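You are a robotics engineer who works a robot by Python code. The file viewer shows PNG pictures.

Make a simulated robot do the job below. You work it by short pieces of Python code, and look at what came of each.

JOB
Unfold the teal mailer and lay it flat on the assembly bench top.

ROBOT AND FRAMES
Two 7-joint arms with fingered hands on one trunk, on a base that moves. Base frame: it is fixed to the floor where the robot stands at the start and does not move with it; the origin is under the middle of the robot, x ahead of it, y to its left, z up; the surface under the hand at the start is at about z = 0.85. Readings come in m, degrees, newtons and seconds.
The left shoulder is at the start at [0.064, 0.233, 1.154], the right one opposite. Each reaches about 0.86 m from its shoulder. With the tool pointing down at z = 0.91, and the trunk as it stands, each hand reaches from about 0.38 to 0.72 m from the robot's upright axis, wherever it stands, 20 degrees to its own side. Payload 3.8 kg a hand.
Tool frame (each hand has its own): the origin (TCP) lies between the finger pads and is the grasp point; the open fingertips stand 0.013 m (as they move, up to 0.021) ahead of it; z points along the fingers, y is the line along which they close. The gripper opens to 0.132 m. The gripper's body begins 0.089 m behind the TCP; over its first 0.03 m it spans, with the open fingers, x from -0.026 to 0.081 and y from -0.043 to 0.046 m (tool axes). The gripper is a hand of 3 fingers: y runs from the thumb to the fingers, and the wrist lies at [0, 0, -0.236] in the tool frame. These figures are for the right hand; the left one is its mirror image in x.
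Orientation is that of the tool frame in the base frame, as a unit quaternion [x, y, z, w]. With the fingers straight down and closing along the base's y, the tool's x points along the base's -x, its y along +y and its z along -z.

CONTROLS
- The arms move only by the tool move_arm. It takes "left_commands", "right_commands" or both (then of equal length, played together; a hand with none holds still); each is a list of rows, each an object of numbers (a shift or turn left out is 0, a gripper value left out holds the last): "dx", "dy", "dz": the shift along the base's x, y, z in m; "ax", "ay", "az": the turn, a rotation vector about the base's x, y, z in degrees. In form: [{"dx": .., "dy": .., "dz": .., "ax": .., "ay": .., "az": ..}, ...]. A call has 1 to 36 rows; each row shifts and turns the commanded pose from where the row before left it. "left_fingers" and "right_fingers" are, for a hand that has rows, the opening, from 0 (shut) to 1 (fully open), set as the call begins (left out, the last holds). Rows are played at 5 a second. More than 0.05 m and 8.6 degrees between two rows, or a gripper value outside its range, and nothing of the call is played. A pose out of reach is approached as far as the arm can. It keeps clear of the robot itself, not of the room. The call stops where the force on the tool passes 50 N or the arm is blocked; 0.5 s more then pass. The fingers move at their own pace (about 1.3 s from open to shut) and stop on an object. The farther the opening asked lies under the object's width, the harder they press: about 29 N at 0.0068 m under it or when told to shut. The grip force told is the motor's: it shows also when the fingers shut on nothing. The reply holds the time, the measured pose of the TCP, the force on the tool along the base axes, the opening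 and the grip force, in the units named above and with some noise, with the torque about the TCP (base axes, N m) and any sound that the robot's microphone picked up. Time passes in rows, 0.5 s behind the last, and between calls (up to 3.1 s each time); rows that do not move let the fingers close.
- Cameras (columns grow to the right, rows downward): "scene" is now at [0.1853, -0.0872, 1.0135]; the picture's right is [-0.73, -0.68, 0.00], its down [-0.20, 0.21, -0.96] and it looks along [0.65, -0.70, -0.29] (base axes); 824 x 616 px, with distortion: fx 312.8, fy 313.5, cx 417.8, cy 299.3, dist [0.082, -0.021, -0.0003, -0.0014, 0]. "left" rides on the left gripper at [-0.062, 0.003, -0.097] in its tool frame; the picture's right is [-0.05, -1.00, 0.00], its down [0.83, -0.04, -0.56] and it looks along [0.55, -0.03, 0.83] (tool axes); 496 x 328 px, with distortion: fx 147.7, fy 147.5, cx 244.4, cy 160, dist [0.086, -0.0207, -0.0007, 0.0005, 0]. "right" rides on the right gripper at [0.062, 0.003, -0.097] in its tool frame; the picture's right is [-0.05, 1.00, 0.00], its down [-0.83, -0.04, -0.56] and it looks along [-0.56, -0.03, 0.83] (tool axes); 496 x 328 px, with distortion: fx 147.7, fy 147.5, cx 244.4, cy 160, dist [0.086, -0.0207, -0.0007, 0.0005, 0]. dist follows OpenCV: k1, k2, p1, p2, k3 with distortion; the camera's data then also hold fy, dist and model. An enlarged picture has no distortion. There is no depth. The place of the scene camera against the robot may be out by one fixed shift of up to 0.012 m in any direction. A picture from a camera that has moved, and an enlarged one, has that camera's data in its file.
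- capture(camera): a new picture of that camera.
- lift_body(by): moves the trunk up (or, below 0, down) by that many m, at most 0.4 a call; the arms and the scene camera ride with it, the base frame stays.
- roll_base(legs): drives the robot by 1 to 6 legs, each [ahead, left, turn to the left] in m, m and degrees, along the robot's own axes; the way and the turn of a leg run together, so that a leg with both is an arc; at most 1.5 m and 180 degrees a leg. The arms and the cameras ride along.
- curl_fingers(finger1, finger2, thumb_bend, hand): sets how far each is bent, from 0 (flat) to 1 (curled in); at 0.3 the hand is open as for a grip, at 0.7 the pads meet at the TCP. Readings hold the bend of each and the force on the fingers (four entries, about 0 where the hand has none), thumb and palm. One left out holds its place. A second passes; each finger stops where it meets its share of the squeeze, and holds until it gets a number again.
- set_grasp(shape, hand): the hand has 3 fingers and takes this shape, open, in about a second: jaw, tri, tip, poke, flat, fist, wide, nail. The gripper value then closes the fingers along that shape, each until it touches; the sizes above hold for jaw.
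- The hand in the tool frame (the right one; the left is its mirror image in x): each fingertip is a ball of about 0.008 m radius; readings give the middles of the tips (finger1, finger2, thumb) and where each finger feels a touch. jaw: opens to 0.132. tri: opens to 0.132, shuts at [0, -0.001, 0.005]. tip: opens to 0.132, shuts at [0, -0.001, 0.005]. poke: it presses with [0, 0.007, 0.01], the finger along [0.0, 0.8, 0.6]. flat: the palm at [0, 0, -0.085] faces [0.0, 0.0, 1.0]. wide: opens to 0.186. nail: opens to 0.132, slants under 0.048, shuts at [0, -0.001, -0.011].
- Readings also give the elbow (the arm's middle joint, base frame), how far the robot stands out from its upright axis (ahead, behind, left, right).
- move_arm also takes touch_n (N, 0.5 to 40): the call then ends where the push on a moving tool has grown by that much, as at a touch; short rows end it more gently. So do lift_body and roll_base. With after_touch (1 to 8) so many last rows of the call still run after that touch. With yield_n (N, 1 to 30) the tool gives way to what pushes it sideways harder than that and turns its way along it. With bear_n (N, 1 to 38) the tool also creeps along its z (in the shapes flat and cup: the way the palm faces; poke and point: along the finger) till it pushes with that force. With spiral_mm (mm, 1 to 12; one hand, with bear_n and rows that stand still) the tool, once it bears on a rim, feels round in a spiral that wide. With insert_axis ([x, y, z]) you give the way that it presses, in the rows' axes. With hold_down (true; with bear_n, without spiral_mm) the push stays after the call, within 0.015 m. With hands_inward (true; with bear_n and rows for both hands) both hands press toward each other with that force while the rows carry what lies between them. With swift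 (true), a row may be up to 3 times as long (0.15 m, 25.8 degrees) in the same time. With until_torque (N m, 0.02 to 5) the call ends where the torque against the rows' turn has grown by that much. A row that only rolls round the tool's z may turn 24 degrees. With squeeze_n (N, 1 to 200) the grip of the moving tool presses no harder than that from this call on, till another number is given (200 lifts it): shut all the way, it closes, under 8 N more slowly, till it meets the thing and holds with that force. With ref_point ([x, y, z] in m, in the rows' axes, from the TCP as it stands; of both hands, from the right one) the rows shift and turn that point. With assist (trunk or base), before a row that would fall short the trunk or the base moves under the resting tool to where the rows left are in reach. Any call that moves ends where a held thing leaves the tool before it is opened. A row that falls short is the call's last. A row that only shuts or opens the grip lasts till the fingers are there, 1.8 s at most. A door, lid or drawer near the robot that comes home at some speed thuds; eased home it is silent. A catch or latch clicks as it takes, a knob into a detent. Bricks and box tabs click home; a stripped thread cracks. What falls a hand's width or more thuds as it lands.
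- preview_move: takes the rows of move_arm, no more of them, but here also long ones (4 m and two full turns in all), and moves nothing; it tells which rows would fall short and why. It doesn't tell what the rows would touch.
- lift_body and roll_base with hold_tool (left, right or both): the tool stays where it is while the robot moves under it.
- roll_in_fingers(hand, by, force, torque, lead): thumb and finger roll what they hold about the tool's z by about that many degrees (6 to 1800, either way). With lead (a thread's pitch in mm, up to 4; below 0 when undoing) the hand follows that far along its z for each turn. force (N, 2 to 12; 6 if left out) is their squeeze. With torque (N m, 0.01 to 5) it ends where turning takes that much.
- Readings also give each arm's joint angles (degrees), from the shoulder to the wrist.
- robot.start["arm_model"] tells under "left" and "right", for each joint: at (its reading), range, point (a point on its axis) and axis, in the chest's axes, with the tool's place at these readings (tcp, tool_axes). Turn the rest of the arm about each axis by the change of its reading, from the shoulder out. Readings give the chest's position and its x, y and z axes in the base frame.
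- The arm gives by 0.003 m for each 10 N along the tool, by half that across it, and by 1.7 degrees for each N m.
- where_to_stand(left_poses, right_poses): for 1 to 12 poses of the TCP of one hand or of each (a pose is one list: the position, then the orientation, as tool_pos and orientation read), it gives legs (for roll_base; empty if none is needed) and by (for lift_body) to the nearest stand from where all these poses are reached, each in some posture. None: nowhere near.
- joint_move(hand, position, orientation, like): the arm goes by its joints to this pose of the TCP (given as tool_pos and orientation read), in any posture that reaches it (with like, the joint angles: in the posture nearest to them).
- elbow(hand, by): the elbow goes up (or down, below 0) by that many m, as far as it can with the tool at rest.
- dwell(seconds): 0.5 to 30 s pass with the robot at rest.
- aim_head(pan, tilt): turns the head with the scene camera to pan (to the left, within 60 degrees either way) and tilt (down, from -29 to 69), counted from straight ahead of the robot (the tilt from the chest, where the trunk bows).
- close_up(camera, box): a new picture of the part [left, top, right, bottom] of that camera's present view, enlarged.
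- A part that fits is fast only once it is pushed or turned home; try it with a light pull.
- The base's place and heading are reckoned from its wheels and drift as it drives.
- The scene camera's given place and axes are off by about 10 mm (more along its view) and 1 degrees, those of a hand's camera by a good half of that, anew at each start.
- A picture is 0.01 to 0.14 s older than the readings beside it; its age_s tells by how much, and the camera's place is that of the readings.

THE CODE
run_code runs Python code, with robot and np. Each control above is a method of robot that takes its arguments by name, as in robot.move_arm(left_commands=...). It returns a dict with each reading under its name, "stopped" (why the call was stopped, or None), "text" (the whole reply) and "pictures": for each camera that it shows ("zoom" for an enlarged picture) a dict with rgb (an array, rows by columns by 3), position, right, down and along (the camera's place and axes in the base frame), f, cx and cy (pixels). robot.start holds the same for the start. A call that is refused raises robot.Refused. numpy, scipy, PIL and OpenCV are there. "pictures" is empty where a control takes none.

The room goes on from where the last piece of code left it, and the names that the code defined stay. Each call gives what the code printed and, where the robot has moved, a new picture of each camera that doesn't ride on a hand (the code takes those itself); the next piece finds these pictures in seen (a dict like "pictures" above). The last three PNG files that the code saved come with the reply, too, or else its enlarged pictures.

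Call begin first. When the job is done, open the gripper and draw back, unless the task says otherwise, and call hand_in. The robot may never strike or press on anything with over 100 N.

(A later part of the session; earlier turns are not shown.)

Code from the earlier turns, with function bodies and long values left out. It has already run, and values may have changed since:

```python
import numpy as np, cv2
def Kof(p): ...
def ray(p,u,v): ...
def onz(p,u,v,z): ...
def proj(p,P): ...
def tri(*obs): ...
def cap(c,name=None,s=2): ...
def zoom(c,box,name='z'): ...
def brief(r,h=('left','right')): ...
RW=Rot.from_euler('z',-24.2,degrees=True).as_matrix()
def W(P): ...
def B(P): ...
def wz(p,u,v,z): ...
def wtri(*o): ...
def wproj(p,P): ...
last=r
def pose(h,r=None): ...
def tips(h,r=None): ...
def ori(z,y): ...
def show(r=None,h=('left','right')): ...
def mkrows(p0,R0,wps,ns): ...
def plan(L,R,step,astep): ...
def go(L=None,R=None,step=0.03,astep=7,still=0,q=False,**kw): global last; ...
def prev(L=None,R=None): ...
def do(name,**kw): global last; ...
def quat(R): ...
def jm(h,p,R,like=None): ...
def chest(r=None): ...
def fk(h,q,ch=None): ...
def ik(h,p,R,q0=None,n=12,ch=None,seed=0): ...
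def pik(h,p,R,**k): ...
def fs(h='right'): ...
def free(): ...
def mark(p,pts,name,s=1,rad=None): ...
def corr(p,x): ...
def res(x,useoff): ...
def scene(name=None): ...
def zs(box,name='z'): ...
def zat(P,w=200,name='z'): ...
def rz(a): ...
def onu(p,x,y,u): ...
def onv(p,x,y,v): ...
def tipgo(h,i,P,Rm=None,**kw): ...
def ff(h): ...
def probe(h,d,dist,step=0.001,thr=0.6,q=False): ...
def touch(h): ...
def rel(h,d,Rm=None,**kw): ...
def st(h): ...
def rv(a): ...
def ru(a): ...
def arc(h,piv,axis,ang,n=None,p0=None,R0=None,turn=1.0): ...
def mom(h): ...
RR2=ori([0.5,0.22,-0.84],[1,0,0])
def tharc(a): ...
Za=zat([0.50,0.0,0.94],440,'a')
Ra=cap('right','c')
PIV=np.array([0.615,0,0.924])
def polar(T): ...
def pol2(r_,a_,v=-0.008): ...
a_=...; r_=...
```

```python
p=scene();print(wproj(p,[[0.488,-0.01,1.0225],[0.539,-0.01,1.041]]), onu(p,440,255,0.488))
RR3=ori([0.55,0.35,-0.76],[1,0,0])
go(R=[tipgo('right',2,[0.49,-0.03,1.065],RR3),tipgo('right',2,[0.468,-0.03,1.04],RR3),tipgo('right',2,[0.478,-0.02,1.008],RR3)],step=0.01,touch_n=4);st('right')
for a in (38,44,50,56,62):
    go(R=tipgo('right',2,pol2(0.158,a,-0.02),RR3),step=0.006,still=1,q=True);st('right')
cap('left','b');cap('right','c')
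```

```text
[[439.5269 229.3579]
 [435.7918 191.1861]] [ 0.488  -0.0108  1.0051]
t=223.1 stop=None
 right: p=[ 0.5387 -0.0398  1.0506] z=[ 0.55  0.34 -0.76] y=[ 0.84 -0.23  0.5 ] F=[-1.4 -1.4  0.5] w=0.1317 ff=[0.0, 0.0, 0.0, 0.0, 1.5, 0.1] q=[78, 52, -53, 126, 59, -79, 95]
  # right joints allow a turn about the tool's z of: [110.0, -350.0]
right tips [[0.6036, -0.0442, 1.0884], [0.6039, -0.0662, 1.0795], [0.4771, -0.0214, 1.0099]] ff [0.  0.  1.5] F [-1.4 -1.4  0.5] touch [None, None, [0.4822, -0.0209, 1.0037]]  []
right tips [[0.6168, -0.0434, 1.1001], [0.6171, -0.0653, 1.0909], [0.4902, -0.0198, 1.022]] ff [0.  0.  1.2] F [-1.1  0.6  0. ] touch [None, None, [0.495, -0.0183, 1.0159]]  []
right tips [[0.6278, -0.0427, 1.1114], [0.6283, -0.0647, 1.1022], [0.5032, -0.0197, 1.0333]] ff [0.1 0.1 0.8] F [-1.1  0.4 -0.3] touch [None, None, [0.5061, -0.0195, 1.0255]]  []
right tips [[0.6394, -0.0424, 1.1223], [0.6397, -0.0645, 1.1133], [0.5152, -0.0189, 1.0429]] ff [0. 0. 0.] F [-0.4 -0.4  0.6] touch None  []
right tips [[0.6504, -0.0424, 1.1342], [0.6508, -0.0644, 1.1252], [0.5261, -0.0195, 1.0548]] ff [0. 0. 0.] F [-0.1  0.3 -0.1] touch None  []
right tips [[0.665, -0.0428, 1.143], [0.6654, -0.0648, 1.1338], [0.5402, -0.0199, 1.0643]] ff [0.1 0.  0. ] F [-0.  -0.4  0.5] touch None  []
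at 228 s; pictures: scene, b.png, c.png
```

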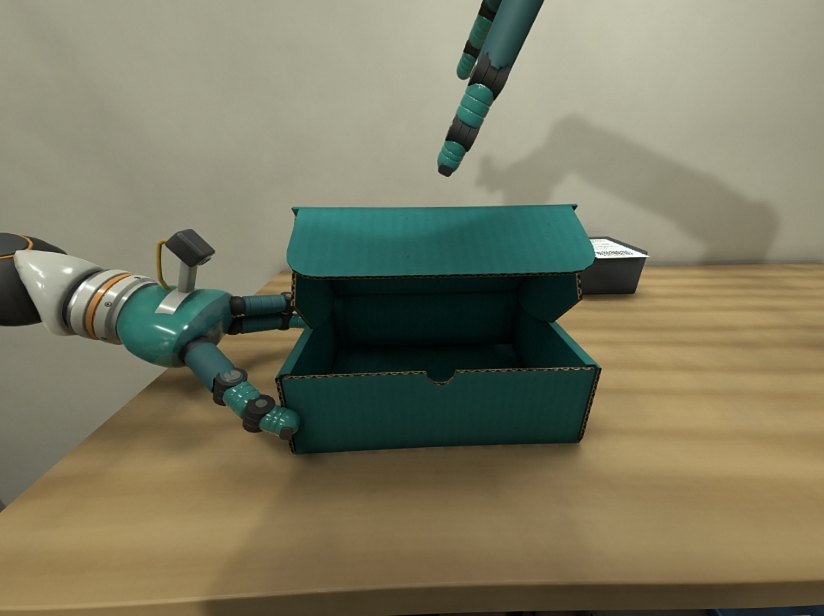

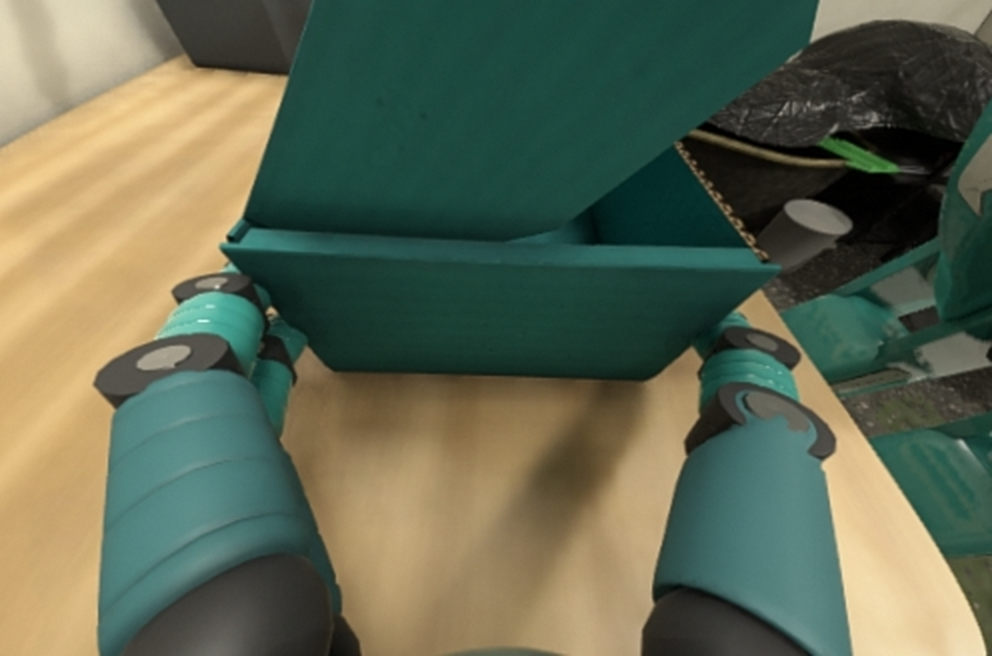

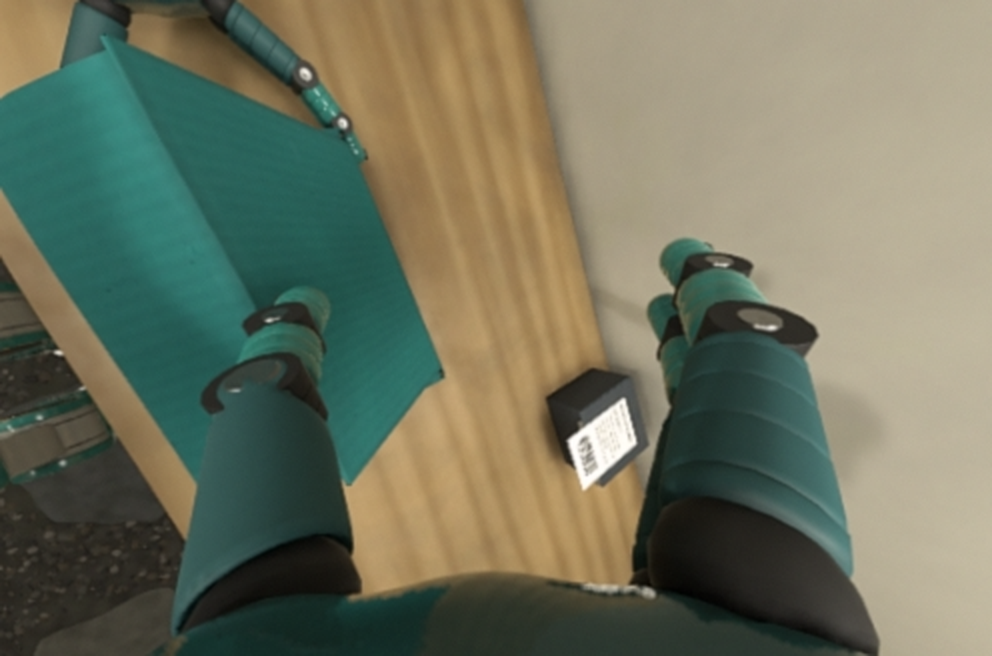

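```python
def oncirc(p,x,y,C,r,axis=1):
    o,d=ray(p,x,y);o=W(o);d=d@RW;m=[i for i in range(3) if i!=axis]
    a=d[m]@d[m];b=2*d[m]@(o-C)[m];c=(o-C)[m]@(o-C)[m]-r*r;D=b*b-4*a*c
    if D<0: return [o+d*(-b/2/a)]*2
    return [o+d*(-b+s*np.sqrt(D))/2/a for s in (-1,1)]
p=scene();E=oncirc(p,435,207,PIV,0.140);print(E,polar(E[0]));Tt=oncirc(p,440,275,E[0],0.056);print(Tt,polar(Tt[0]))
print(wtri((p,577,204),(corr(robot.capture(camera='right')['pictures']['right'],np.zeros(6)),350/2,484/2)))
go(R=[tipgo('right',2,[0.47,-0.035,1.06],RR3),tipgo('right',2,[0.455,-0.035,1.02],RR3),tipgo('right',2,[0.458,-0.035,0.985],RR3)],step=0.01,touch_n=3);st('right')
cap('right','c')
```

```text
[array([ 0.525 , -0.0088,  1.0312]), array([ 0.7317, -0.0209,  1.0014])] (np.float64(0.13999999999999993), np.float64(49.99675740561284))
[array([ 0.4855, -0.011 ,  0.9915]), array([ 0.5295, -0.0145,  0.9754])] (np.float64(0.14601346262448994), np.float64(27.541673215425803))
(array([ 0.5283, -0.1141,  1.031 ]), [0.0015, 0.0015])
t=234.8 stop=None
 right: p=[ 0.5175 -0.0555  1.0246] z=[ 0.55  0.34 -0.76] y=[ 0.83 -0.23  0.5 ] F=[-0.5  0.6 -0.3] w=0.1316 ff=[0.1, 0.1, 0.0, 0.1, 0.0, 0.0] q=[74, 55, -54, 132, 55, -79, 98]
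  # right joints allow a turn about the tool's z of: [110.0, -350.0]
right tips [[0.582, -0.0604, 1.0629], [0.5823, -0.0825, 1.0539], [0.4579, -0.0368, 0.9835]] ff [0.1 0.1 0. ] F [-0.5  0.6 -0.3] touch None  []
at 235 s; pictures: scene, c.png
```

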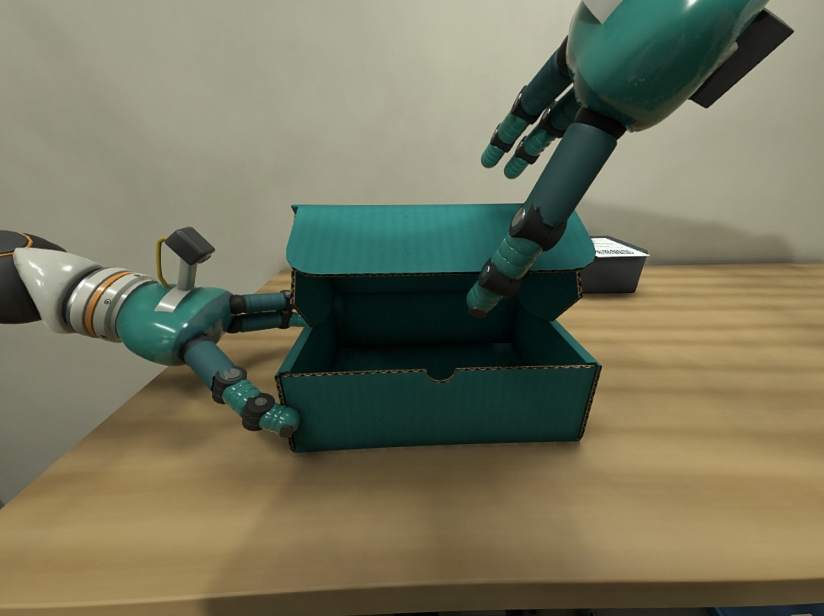

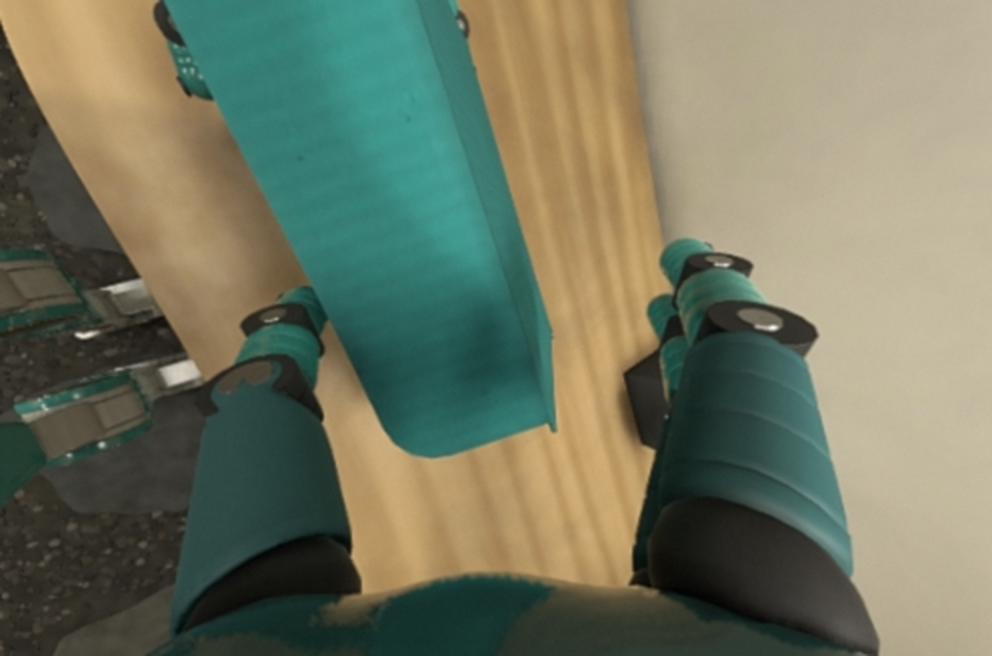

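```python
for r_,a in ((0.152,23),(0.145,27),(0.142,33),(0.142,40),(0.142,47),(0.142,54),(0.142,61)):
    go(R=tipgo('right',2,pol2(r_,a,-0.03),RR3),step=0.006,still=1,q=True);st('right')
    if last['stopped'] or ff('right').max()>6: break
cap('left','b');cap('right','c')
```

```text
right tips [[0.5997, -0.0518, 1.0628], [0.6001, -0.0738, 1.0538], [0.4732, -0.0302, 0.9849]] ff [0.2 0.  1.7] F [-0.7 -1.2 -0.9] touch [None, None, [0.4744, -0.0364, 1.0012]]  []
right tips [[0.611, -0.0521, 1.0699], [0.6113, -0.0741, 1.0608], [0.4858, -0.0291, 0.9916]] ff [0.  0.  2.2] F [-2.3 -1.8 -0.1] touch [None, None, [0.4873, -0.0366, 1.009]]  []
right tips [[0.6222, -0.0534, 1.0806], [0.6226, -0.0754, 1.0715], [0.4969, -0.0307, 1.0008]] ff [0.  0.  1.8] F [-3.3 -1.6 -0.1] touch [None, None, [0.4978, -0.0374, 1.0196]]  []
right tips [[0.6311, -0.0531, 1.0935], [0.6313, -0.0751, 1.0843], [0.5069, -0.0287, 1.0164]] ff [0.  0.  0.8] F [-1.1  0.4  0.2] touch [None, None, [0.5065, -0.0394, 1.0414]]  []
right tips [[0.6416, -0.0534, 1.1046], [0.642, -0.0754, 1.0956], [0.5166, -0.0308, 1.0248]] ff [0.1 0.1 1. ] F [-0.4  0.1  0.3] touch [None, None, [0.5156, -0.0417, 1.0518]]  []
right tips [[0.6585, -0.053, 1.1191], [0.6589, -0.075, 1.11], [0.533, -0.0305, 1.0406]] ff [0.  0.  0.4] F [-0.2  0.2 -0.1] touch [None, None, [0.5317, -0.0415, 1.0668]]  []
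right tips [[0.6717, -0.0525, 1.1256], [0.672, -0.0746, 1.1166], [0.5462, -0.0294, 1.0477]] ff [0.1 0.1 0.7] F [-0.7  0.3 -0.3] touch [None, None, [0.5477, -0.0417, 1.0783]]  []
at 243 s; pictures: scene, b.png, c.png
```

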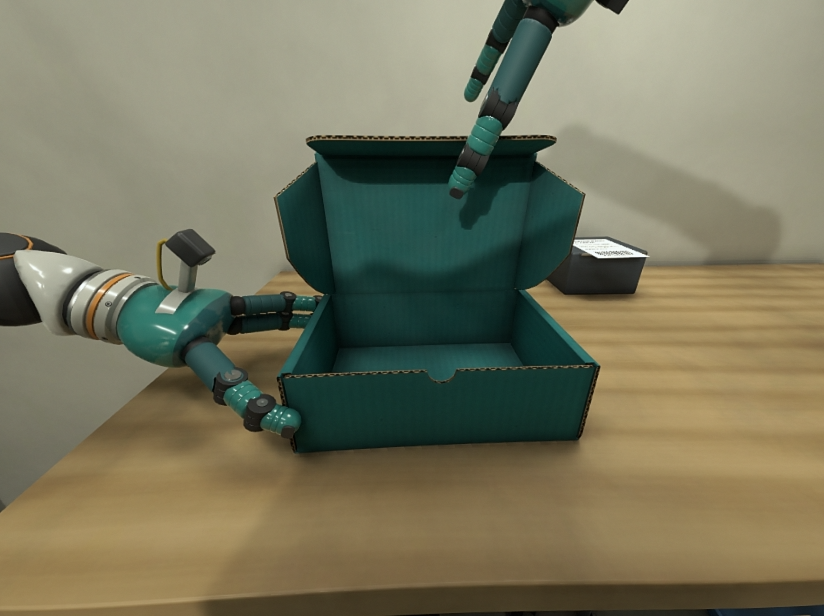

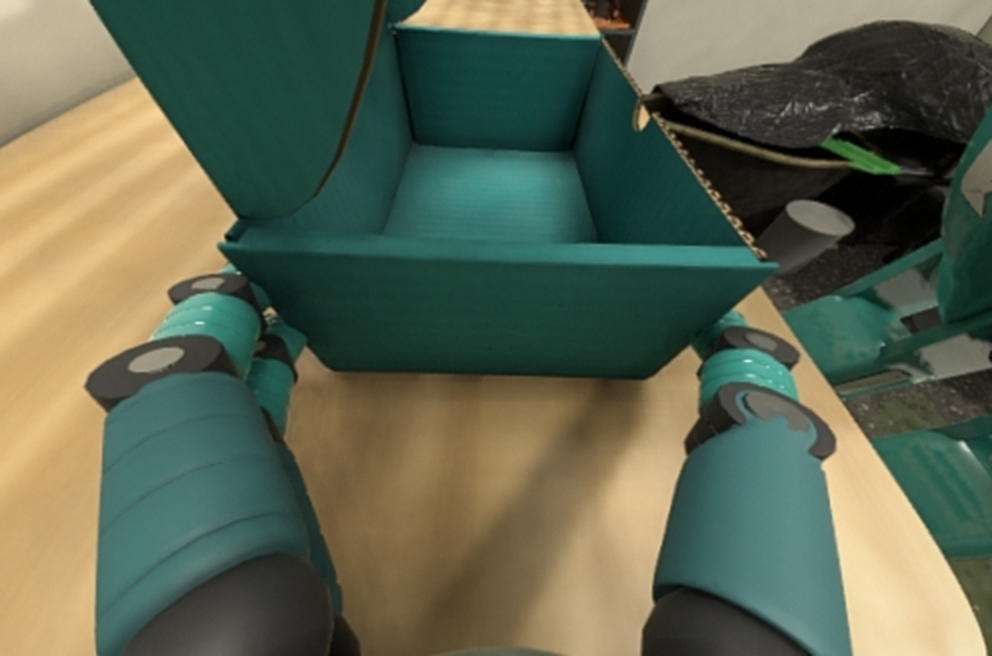

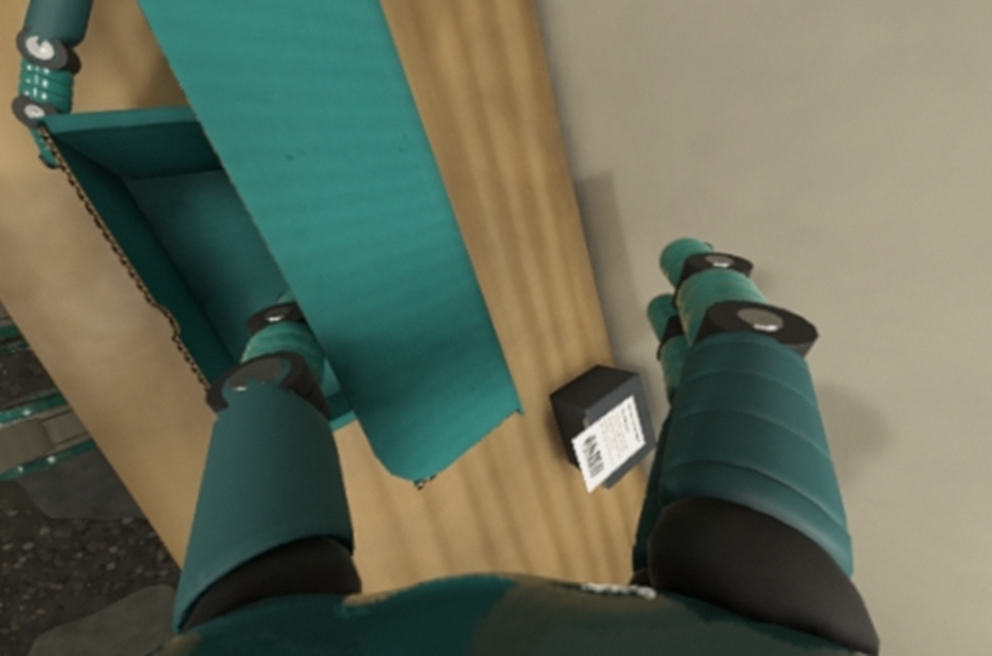

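```python
for r_,a in ((0.143,68),(0.144,75),(0.145,82),(0.146,89),(0.146,96)):
    go(R=tipgo('right',2,pol2(r_,a,-0.03),RR3),step=0.006,still=1,q=True);st('right')
    if last['stopped'] or ff('right').max()>6: break
Sa=scene('a');Ra=cap('right','c')
for r_,a in ((0.146,85),(0.146,70),(0.146,55)):
    go(R=tipgo('right',2,pol2(r_,a,-0.03),RR3),step=0.008,still=1,q=True);st('right')
Sb=scene();Rb=cap('right','b')
```

```text
right tips [[0.6857, -0.0535, 1.1365], [0.6861, -0.0755, 1.1272], [0.5595, -0.0297, 1.0575]] ff [0.  0.  0.6] F [-0.6  0.9  0.3] touch [None, None, [0.5607, -0.0432, 1.088]]  []
right tips [[0.7038, -0.0526, 1.1422], [0.7041, -0.0746, 1.1331], [0.5785, -0.0298, 1.0635]] ff [0.  0.  0.6] F [-1.4 -0.2  0.4] touch [None, None, [0.5776, -0.0438, 1.0955]]  []
right tips [[0.7206, -0.0543, 1.1446], [0.721, -0.0763, 1.1355], [0.5956, -0.0304, 1.0658]] ff [0.  0.  0.5] F [-0.4  0.1 -0.3] touch [None, None, [0.5945, -0.0447, 1.0978]]  []
right tips [[0.7378, -0.0525, 1.1494], [0.7381, -0.0745, 1.1403], [0.6127, -0.0292, 1.0707]] ff [0.1 0.1 0.5] F [-0.6 -0.3 -0.6] touch [None, None, [0.6121, -0.043, 1.1031]]  []
right tips [[0.7552, -0.0539, 1.1468], [0.7556, -0.0759, 1.1378], [0.63, -0.0312, 1.0681]] ff [0.1 0.1 0.5] F [-0.9  0.4  0.7] touch [None, None, [0.6297, -0.0456, 1.1028]]  []
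right tips [[0.7279, -0.0535, 1.1486], [0.7282, -0.0755, 1.1393], [0.6023, -0.0298, 1.071]] ff [0.1 0.1 0.3] F [ 0.2 -0.7 -0.1] touch None  []
right tips [[0.6908, -0.0535, 1.1399], [0.6911, -0.0755, 1.1309], [0.5662, -0.0303, 1.0604]] ff [0. 0. 0.] F [ 1.2 -0.3  0.7] touch None  []
right tips [[0.6559, -0.0533, 1.1216], [0.6562, -0.0754, 1.1125], [0.5307, -0.03, 1.0431]] ff [0. 0. 0.] F [-0.1  0.1  0. ] touch None  []
at 253 s; pictures: scene, a.png, c.png, b.png
```

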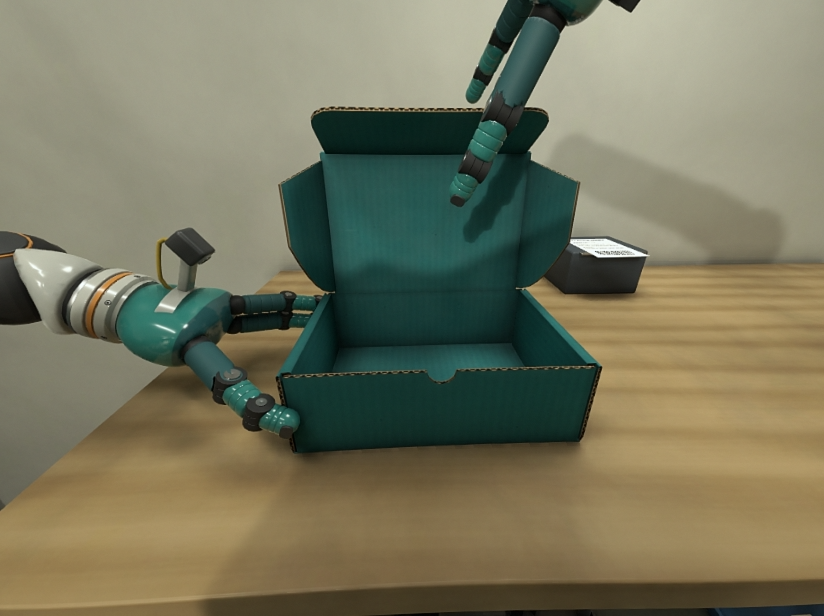

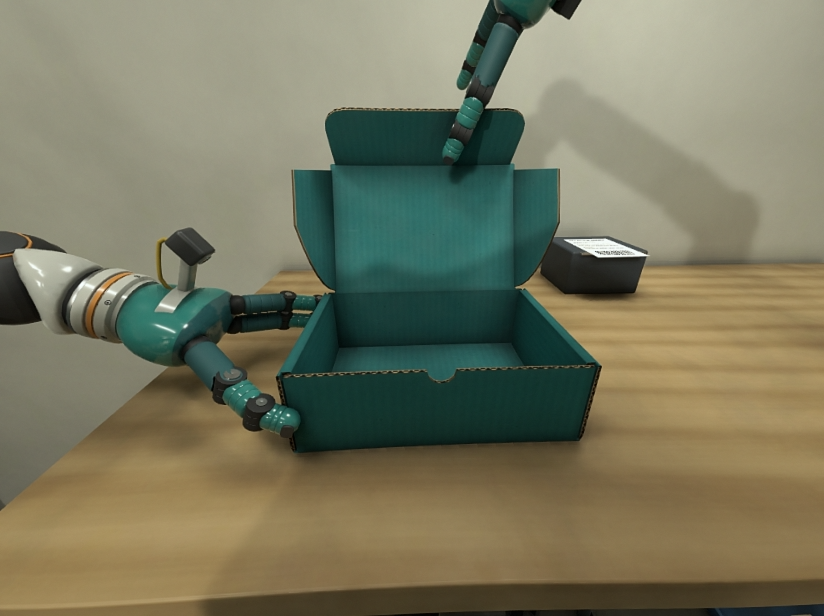

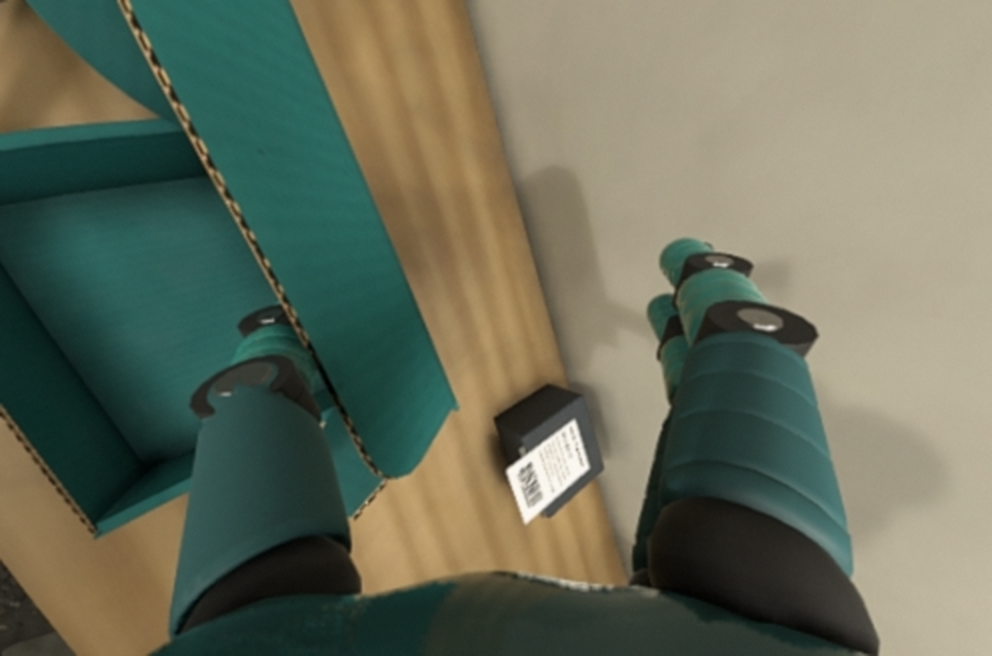

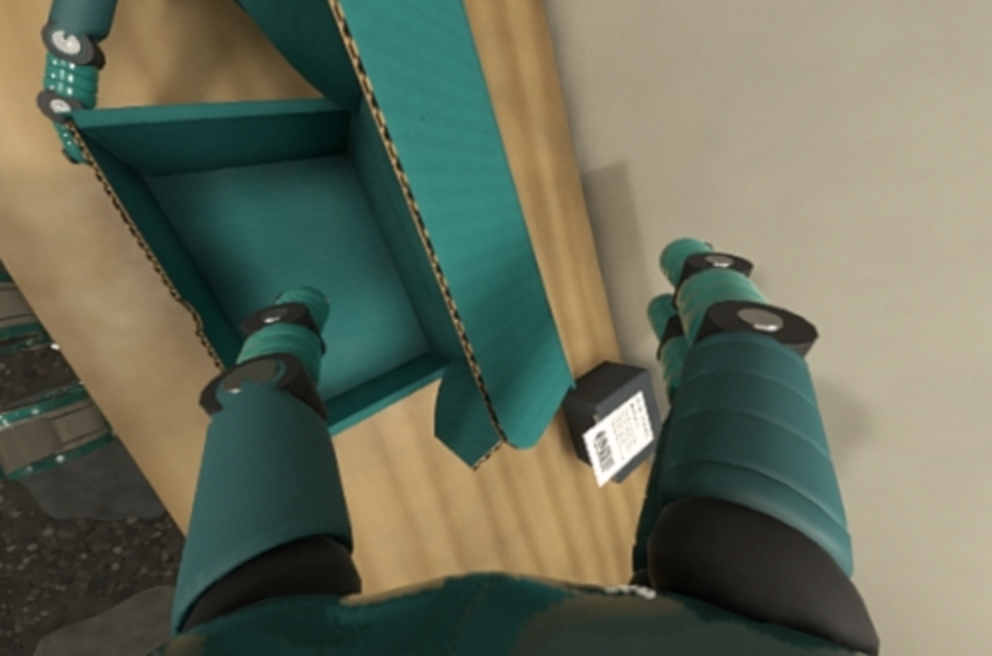

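```python
for p,R_,a,b,c,d in ((Sa,Ra,(515,165),(457,408),(520,113),(390,478)),(Sb,Rb,(531,152),(574,386),(545,112),(512,446))):
    E,e=wtri((p,*a),(R_,b[0]/2,b[1]/2));T,e2=wtri((p,*c),(R_,d[0]/2,d[1]/2));print(E,e,polar(E-[0.004,0,0]),T,e2,np.degrees(np.arctan2((T-E)[2],-(T-E)[0])))
zoom('left',[180,0,320,105],'a')
zoom('right',[30,20,190,126],'b')
zs([500,280,620,370],'c')
```

```text
[ 0.6818 -0.108   1.0526] [0.002, 0.002] (np.float64(0.14310512033812212), np.float64(116.00913416828577)) [ 0.6375 -0.0948  1.0993] [0.0006, 0.0006] 46.51740499544086
[ 0.637  -0.1091  1.0654] [0.0023, 0.0023] (np.float64(0.14258863900859275), np.float64(97.25596142474166)) [ 0.579  -0.0972  1.0935] [0.0016, 0.0016] 25.79712167340446
at 253 s; pictures: a.png, b.png, c.png
```

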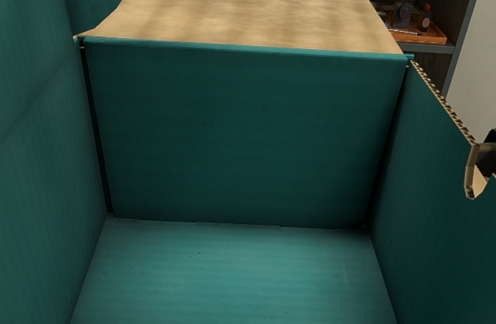

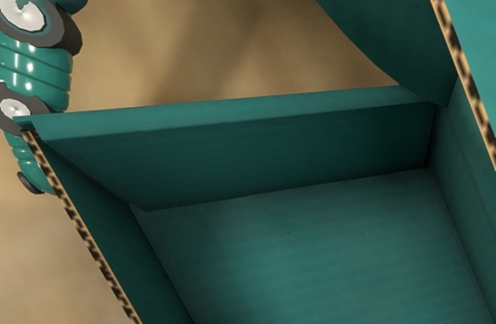

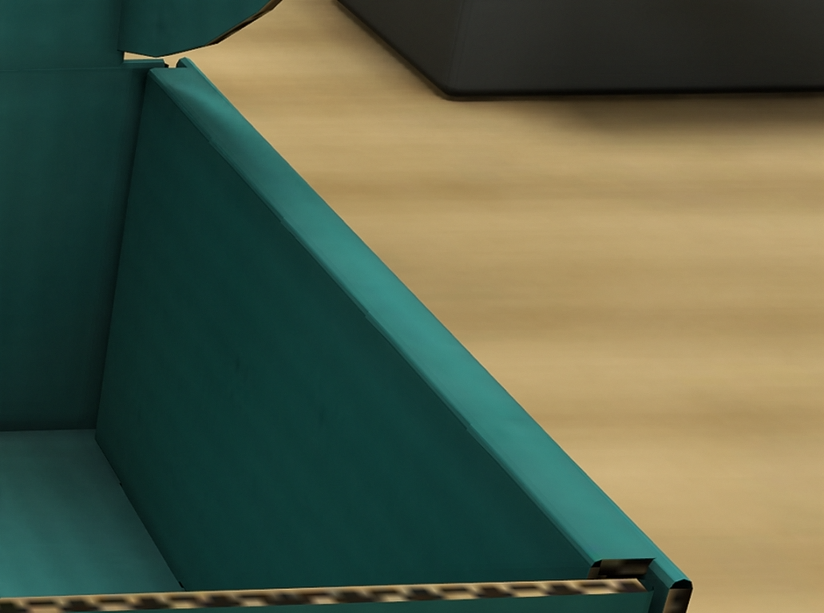

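```python
go(R=([0.53,-0.17,1.12],ori([0.25,0.15,-0.95],[1,0,0])),step=0.02)
Zr=zs([480,95,640,305],'a');Zl=zs([240,95,400,305],'b');Rc=cap('right','c',s=3)
```

```text
t=254.9 stop=None
 right: p=[ 0.5301 -0.1694  1.1207] z=[ 0.25  0.16 -0.96] y=[ 0.97 -0.04  0.24] F=[-0.5  0.6  0.5] w=0.1322 ff=[0.0, 0.1, 0.1, 0.0, 0.0, 0.1] q=[88, 65, -47, 110, 94, -96, 66]
  # right joints allow a turn about the tool's z of: [100.0, -230.0]
at 255 s; pictures: scene, a.png, b.png, c.png
```

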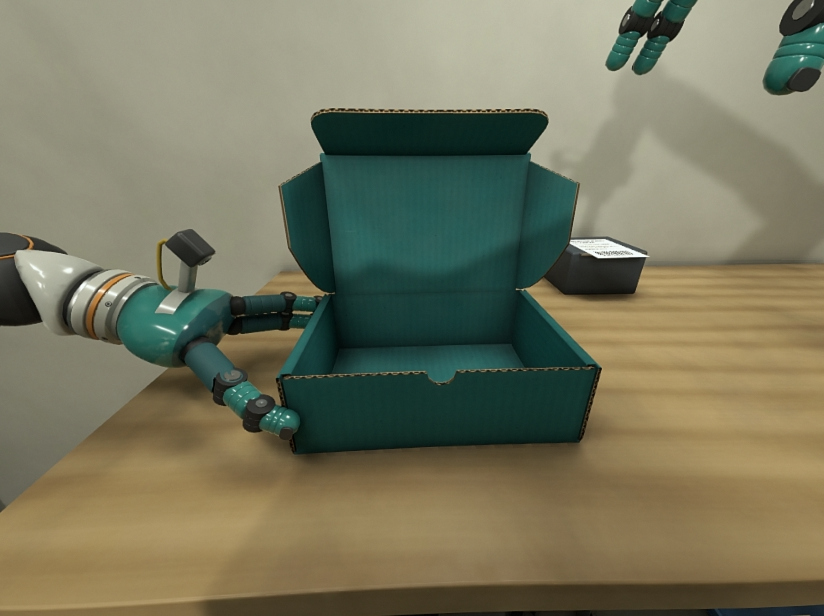

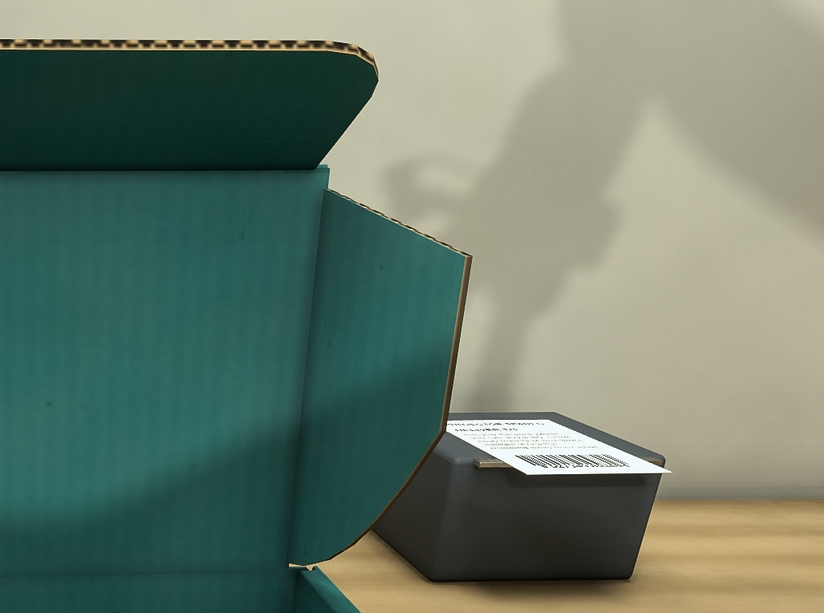

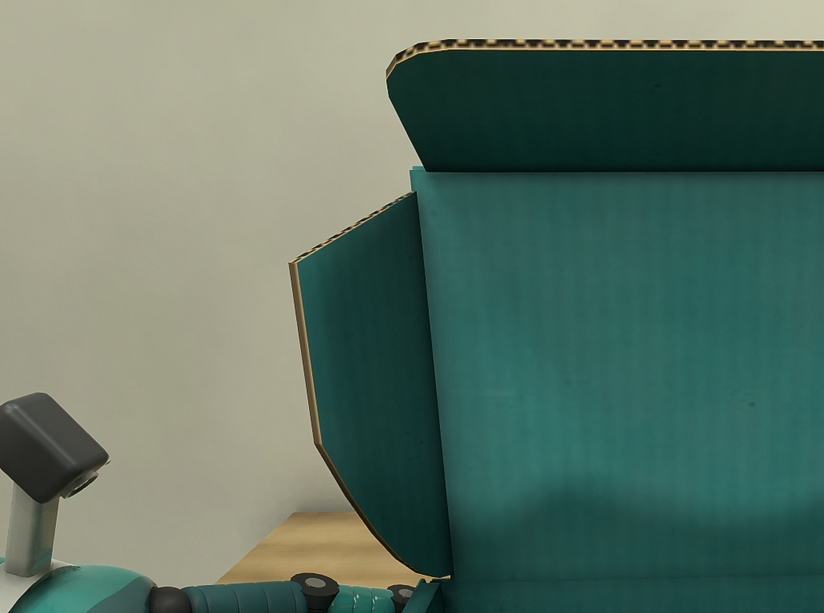

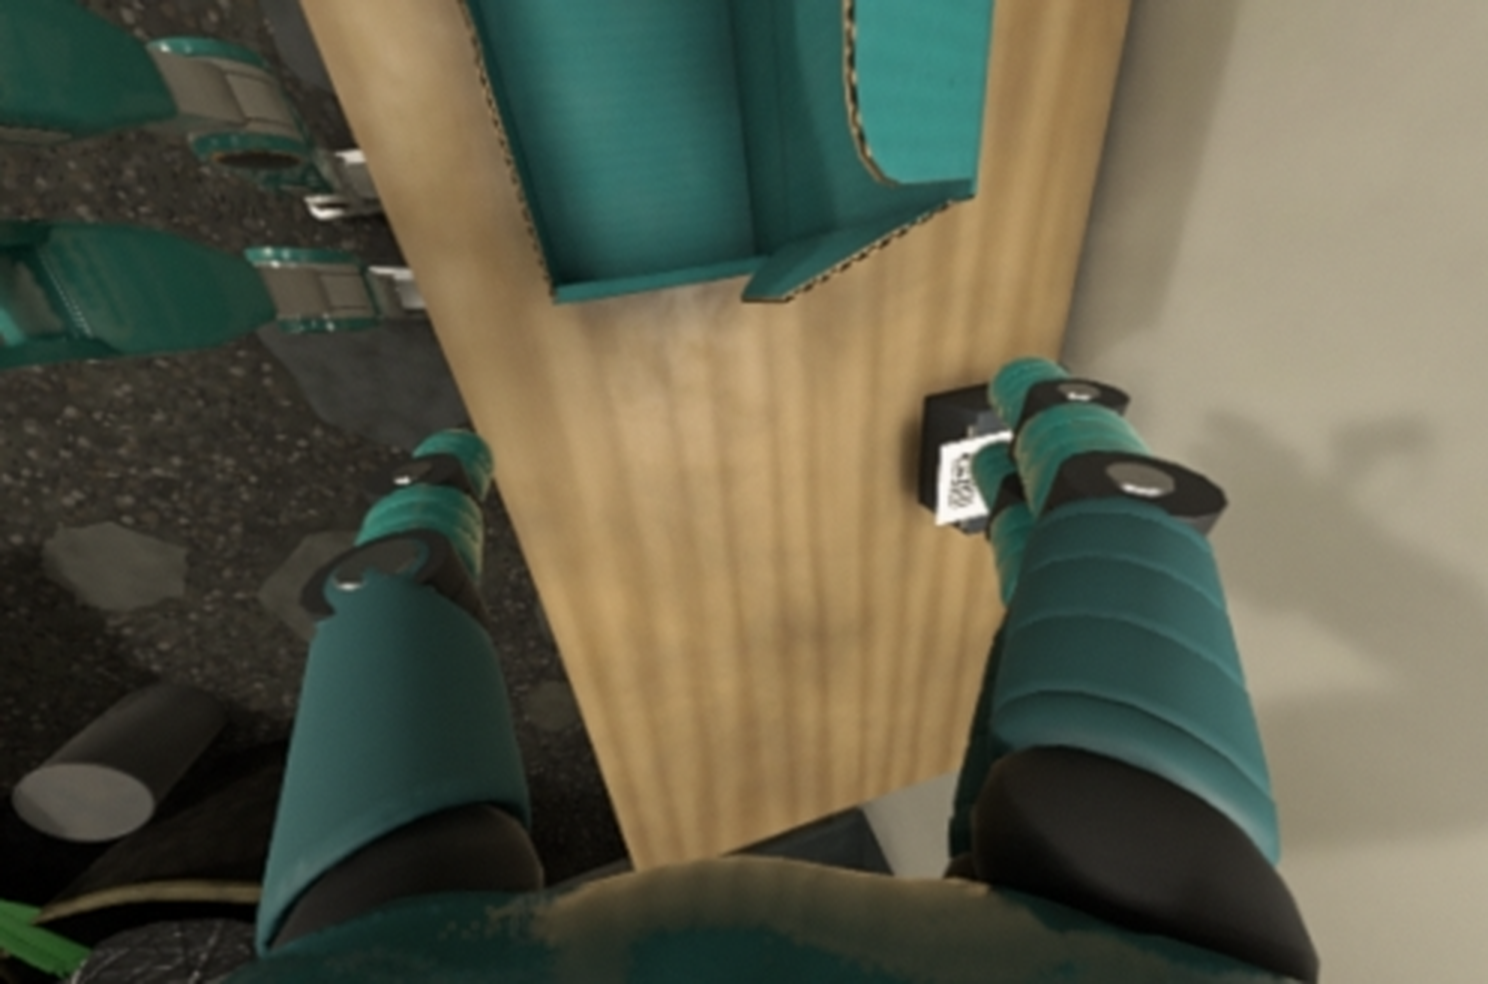

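```python
def h3(p,x,y,s=3): return (p,(x+.5)/s-.5,(y+.5)/s-.5)
print('lid ER',wtri((Zr,329,166),h3(Rc,974,197)))
print('dust root top',wtri((Zr,327,190),h3(Rc,950,203)))
print('dust c1',wtri((Zr,469,256),h3(Rc,790,299)))
print('dust c2',wtri((Zr,445,432),h3(Rc,744,298)))
print('tuck root',wtri((Zr,318,168),h3(Rc,970,180)),'tuck side end',wtri((Zr,377,76),h3(Rc,893,181)))
S=scene();print('FR top',wtri((S,601,366),h3(Rc,556,303)))
print(onu(Zr,289,567,0.619),onu(Zl,453,577,0.611),onu(Zl,410,168,0.629),onu(Zl,415,192,0.628))
print(wz(S,293,452,.85),wz(S,581,440,.85))
```

```text
lid ER (array([ 0.6302, -0.1083,  1.0667]), [0.0008, 0.0008])
dust root top (array([ 0.6272, -0.1081,  1.0591]), [0.0003, 0.0003])
dust c1 (array([ 0.5733, -0.1338,  1.0425]), [0.0012, 0.0012])
dust c2 (array([ 0.5678, -0.1342,  0.9914]), [0.0015, 0.0015])
tuck root (array([ 0.628 , -0.1037,  1.0662]), [0.0011, 0.0011]) tuck side end (array([ 0.5866, -0.1046,  1.09  ]), [0.0005, 0.0005])
FR top (array([ 0.4732, -0.1293,  0.9248]), [0.0004, 0.0004])
[ 0.619  -0.1106  0.9243] [0.611  0.0975 0.924 ] [0.629  0.1007 1.0661] [0.628  0.0997 1.0587]
[0.4636 0.1038 0.85  ] [ 0.4742 -0.1307  0.85  ]
at 255 s; pictures: none, as the robot has not moved
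```

```python
def unit(v): v=np.array(v,float); return v/np.linalg.norm(v)
def flap_path(A,a,e,n,r,d,phis,off=0.011):
    return [np.array(A)+r*a+d*(e*np.cos(np.radians(p))+n*np.sin(np.radians(p)))+off*(n*np.cos(np.radians(p))-e*np.sin(np.radians(p))) for p in phis]
a_=unit([0.085,0.004,1]);e_=unit([0.044,-1,0]);n_=unit(np.cross(e_,a_));print(n_)
A_=[0.617,-0.110,0.925]
RD=ori([0.72,0.0,-0.69],[0,-1,0])
pts=flap_path(A_,a_,e_,n_,0.047,0.042,[85,70,55,40,25,10,-5,-20,-35]);print(np.array(pts))
t=np.array(last['right_fingertips'][2])
pik('right',pts[0]-RD@t,RD,q0=last['right_joint angles'],n=3)
pre=pts[0]+[-0.05,0,0.04]
prev(R=[([0.50,-0.2,1.08],RD),(pre-RD@t,RD),(pts[0]-RD@t,RD),(pts[-1]-RD@t,RD)])
```

```text
[-0.9954 -0.0438  0.0848]
[[ 0.5781 -0.1044  0.9755]
 [ 0.5781 -0.1157  0.9755]
 [ 0.5811 -0.1267  0.9753]
 [ 0.5868 -0.1364  0.9748]
 [ 0.5949 -0.1444  0.9742]
 [ 0.6047 -0.15    0.9734]
 [ 0.6156 -0.1529  0.9724]
 [ 0.6269 -0.1528  0.9715]
 [ 0.6378 -0.1498  0.9706]]
   right 16 [44, 42, -31, 128, 23, -98, 146] elbow [ 0.29 -0.42  1.  ]
   right 14 [84, 67, -81, 130, -143, 76, 3] elbow [ 0.33 -0.46  1.21]
every row is in reach
right fingertips at the last pose, as now bent (base frame): [[0.365, -0.773, 0.977], [0.349, -0.767, 0.96], [0.417, -0.633, 0.97]]
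at 255 s; pictures: scene
```

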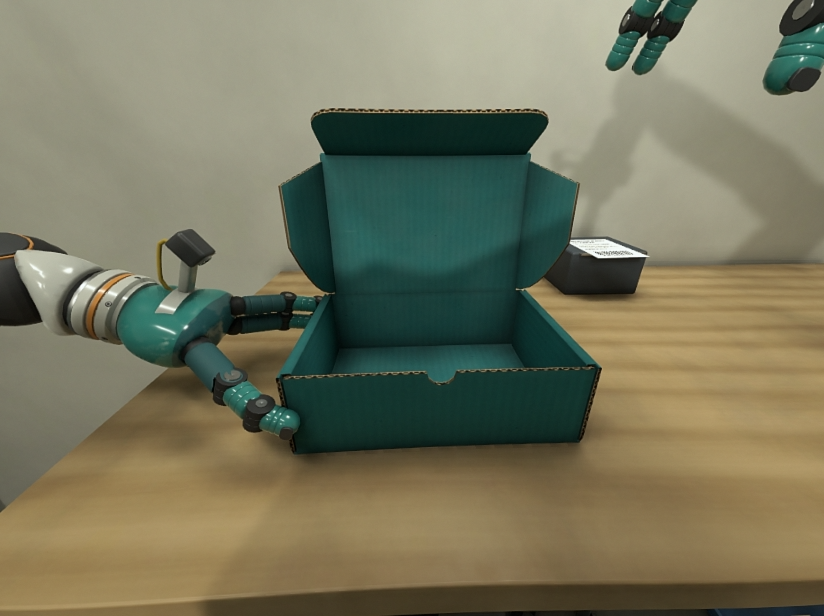

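```python
go(R=[([0.51,-0.2,1.08],RD),(pre-RD@t,RD),(pts[0]-RD@t,RD)],step=0.015,still=1);st('right')
for P in pts[1:8]:
    go(R=tipgo('right',2,P,RD),step=0.005,q=True);st('right')
    if last['stopped'] or ff('right').max()>5: break
Sa=scene('a');Ra=cap('right','c')
```

```text
t=260.1 stop=None
 right: p=[ 0.575  -0.1795  0.9776] z=[ 0.72  0.   -0.69] y=[ 0. -1. -0.] F=[-0.3 -0.1  0. ] w=0.1322 ff=[0.0, 0.0, 0.0, 0.1, 0.0, 0.0] q=[53, 53, -42, 129, 30, -92, 158]
  # right joints allow a turn about the tool's z of: [80.0, -360.0]
right tips [[0.587, -0.2535, 0.9823], [0.57, -0.2543, 0.9656], [0.5774, -0.1045, 0.9751]] ff [0. 0. 0.] F [-0.3 -0.1  0. ] touch None  []
right tips [[0.5854, -0.2646, 0.9829], [0.5685, -0.2653, 0.9661], [0.5763, -0.1155, 0.9756]] ff [0.1 0.1 0. ] F [-0.3 -0.3 -0.1] touch None  []
right tips [[0.5921, -0.2752, 0.9838], [0.5752, -0.2761, 0.9671], [0.5828, -0.1261, 0.9754]] ff [0.1 0.  0.5] F [-0.2  0.2 -0.1] touch [None, None, [0.5882, -0.1334, 0.9747]]  []
right tips [[0.5963, -0.286, 0.9805], [0.5794, -0.2866, 0.9637], [0.5882, -0.1357, 0.9723]] ff [0.1 0.  0.9] F [-1.4  0.8 -0.1] touch [None, None, [0.5943, -0.1416, 0.9729]]  []
right tips [[0.6038, -0.2937, 0.984], [0.587, -0.2945, 0.9671], [0.5948, -0.1445, 0.9763]] ff [0. 0. 1.] F [-0.7  1.6  0.1] touch [None, None, [0.6013, -0.1494, 0.9762]]  []
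right tips [[0.6111, -0.3018, 0.9814], [0.5942, -0.3027, 0.9647], [0.6024, -0.1536, 0.9729]] ff [0. 0. 1.] F [-1.3  0.3 -0.6] touch [None, None, [0.611, -0.1559, 0.9727]]  []
right tips [[0.6261, -0.3006, 0.9824], [0.6091, -0.3014, 0.9656], [0.6183, -0.1527, 0.9726]] ff [0.  0.  0.8] F [-0.8 -0.2 -0.1] touch [None, None, [0.6258, -0.1528, 0.9726]]  []
right tips [[0.6352, -0.3015, 0.9793], [0.6184, -0.3024, 0.9624], [0.6243, -0.1517, 0.9725]] ff [0. 0. 1.] F [-1.   0.3 -0.5] touch [None, None, [0.6329, -0.1452, 0.9719]]  []
at 267 s; pictures: scene, a.png, c.png
```

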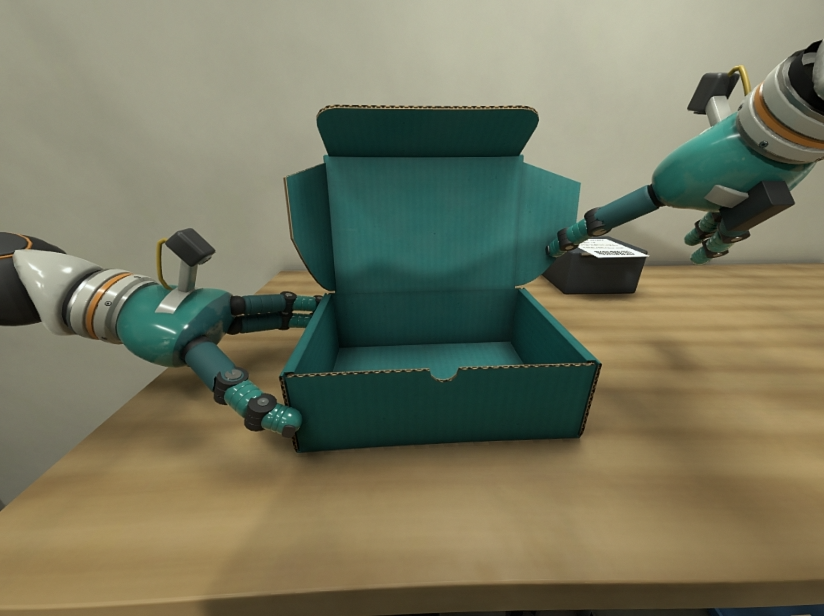

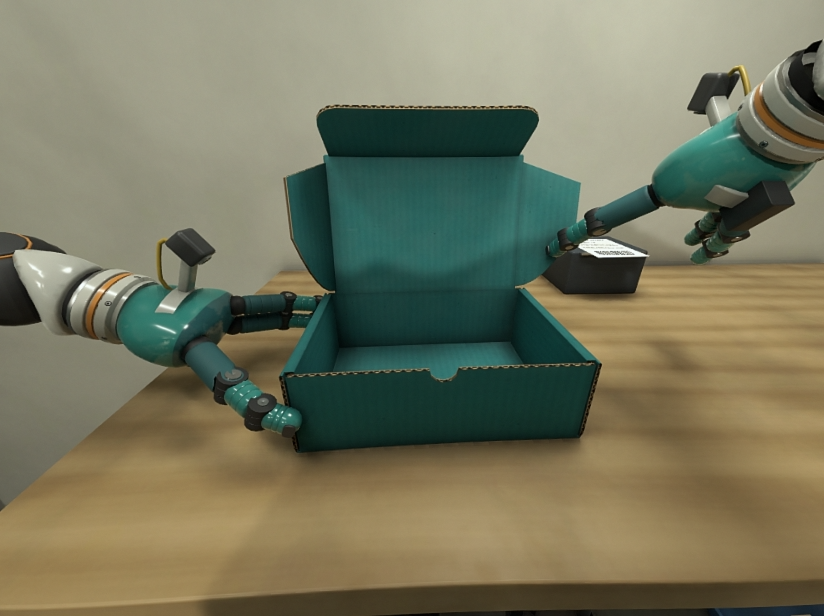

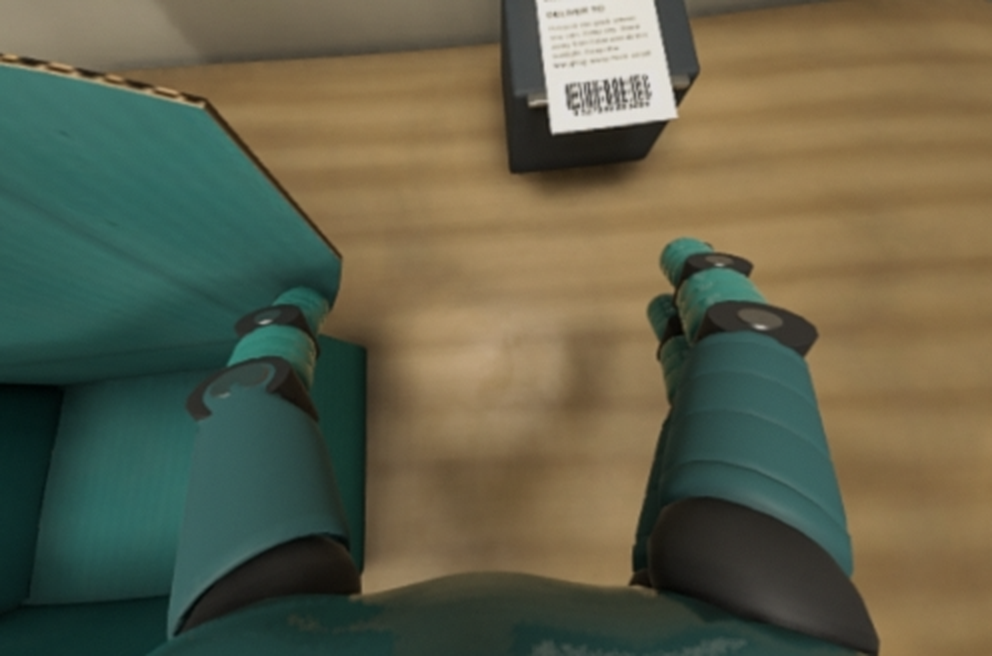

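```python
for P in ([0.634,-0.150,0.972],[0.642,-0.147,0.971]):
    go(R=tipgo('right',2,P,RD),step=0.004,q=True);st('right')
do('dwell',seconds=1)
Sa=scene();Ra=cap('right','a')
go(R=[tipgo('right',2,[0.60,-0.152,0.975],RD),tipgo('right',2,[0.575,-0.15,1.03],RD)],step=0.008,still=2,q=True)
Zr=zs([480,95,640,305],'b');Rc=cap('right','c')
```

```text
right tips [[0.6423, -0.2983, 0.9787], [0.6254, -0.299, 0.9619], [0.6346, -0.1499, 0.9713]] ff [0.  0.1 1.3] F [-1.7 -1.   0.1] touch [None, None, [0.6432, -0.1409, 0.9695]]  []
right tips [[0.65, -0.2948, 0.9791], [0.633, -0.2956, 0.9624], [0.6409, -0.1453, 0.9716]] ff [0.  0.  1.1] F [-0.1 -0.4 -0.4] touch [None, None, [0.65, -0.1362, 0.9698]]  []
at 273 s; pictures: scene, a.png, b.png, c.png
```

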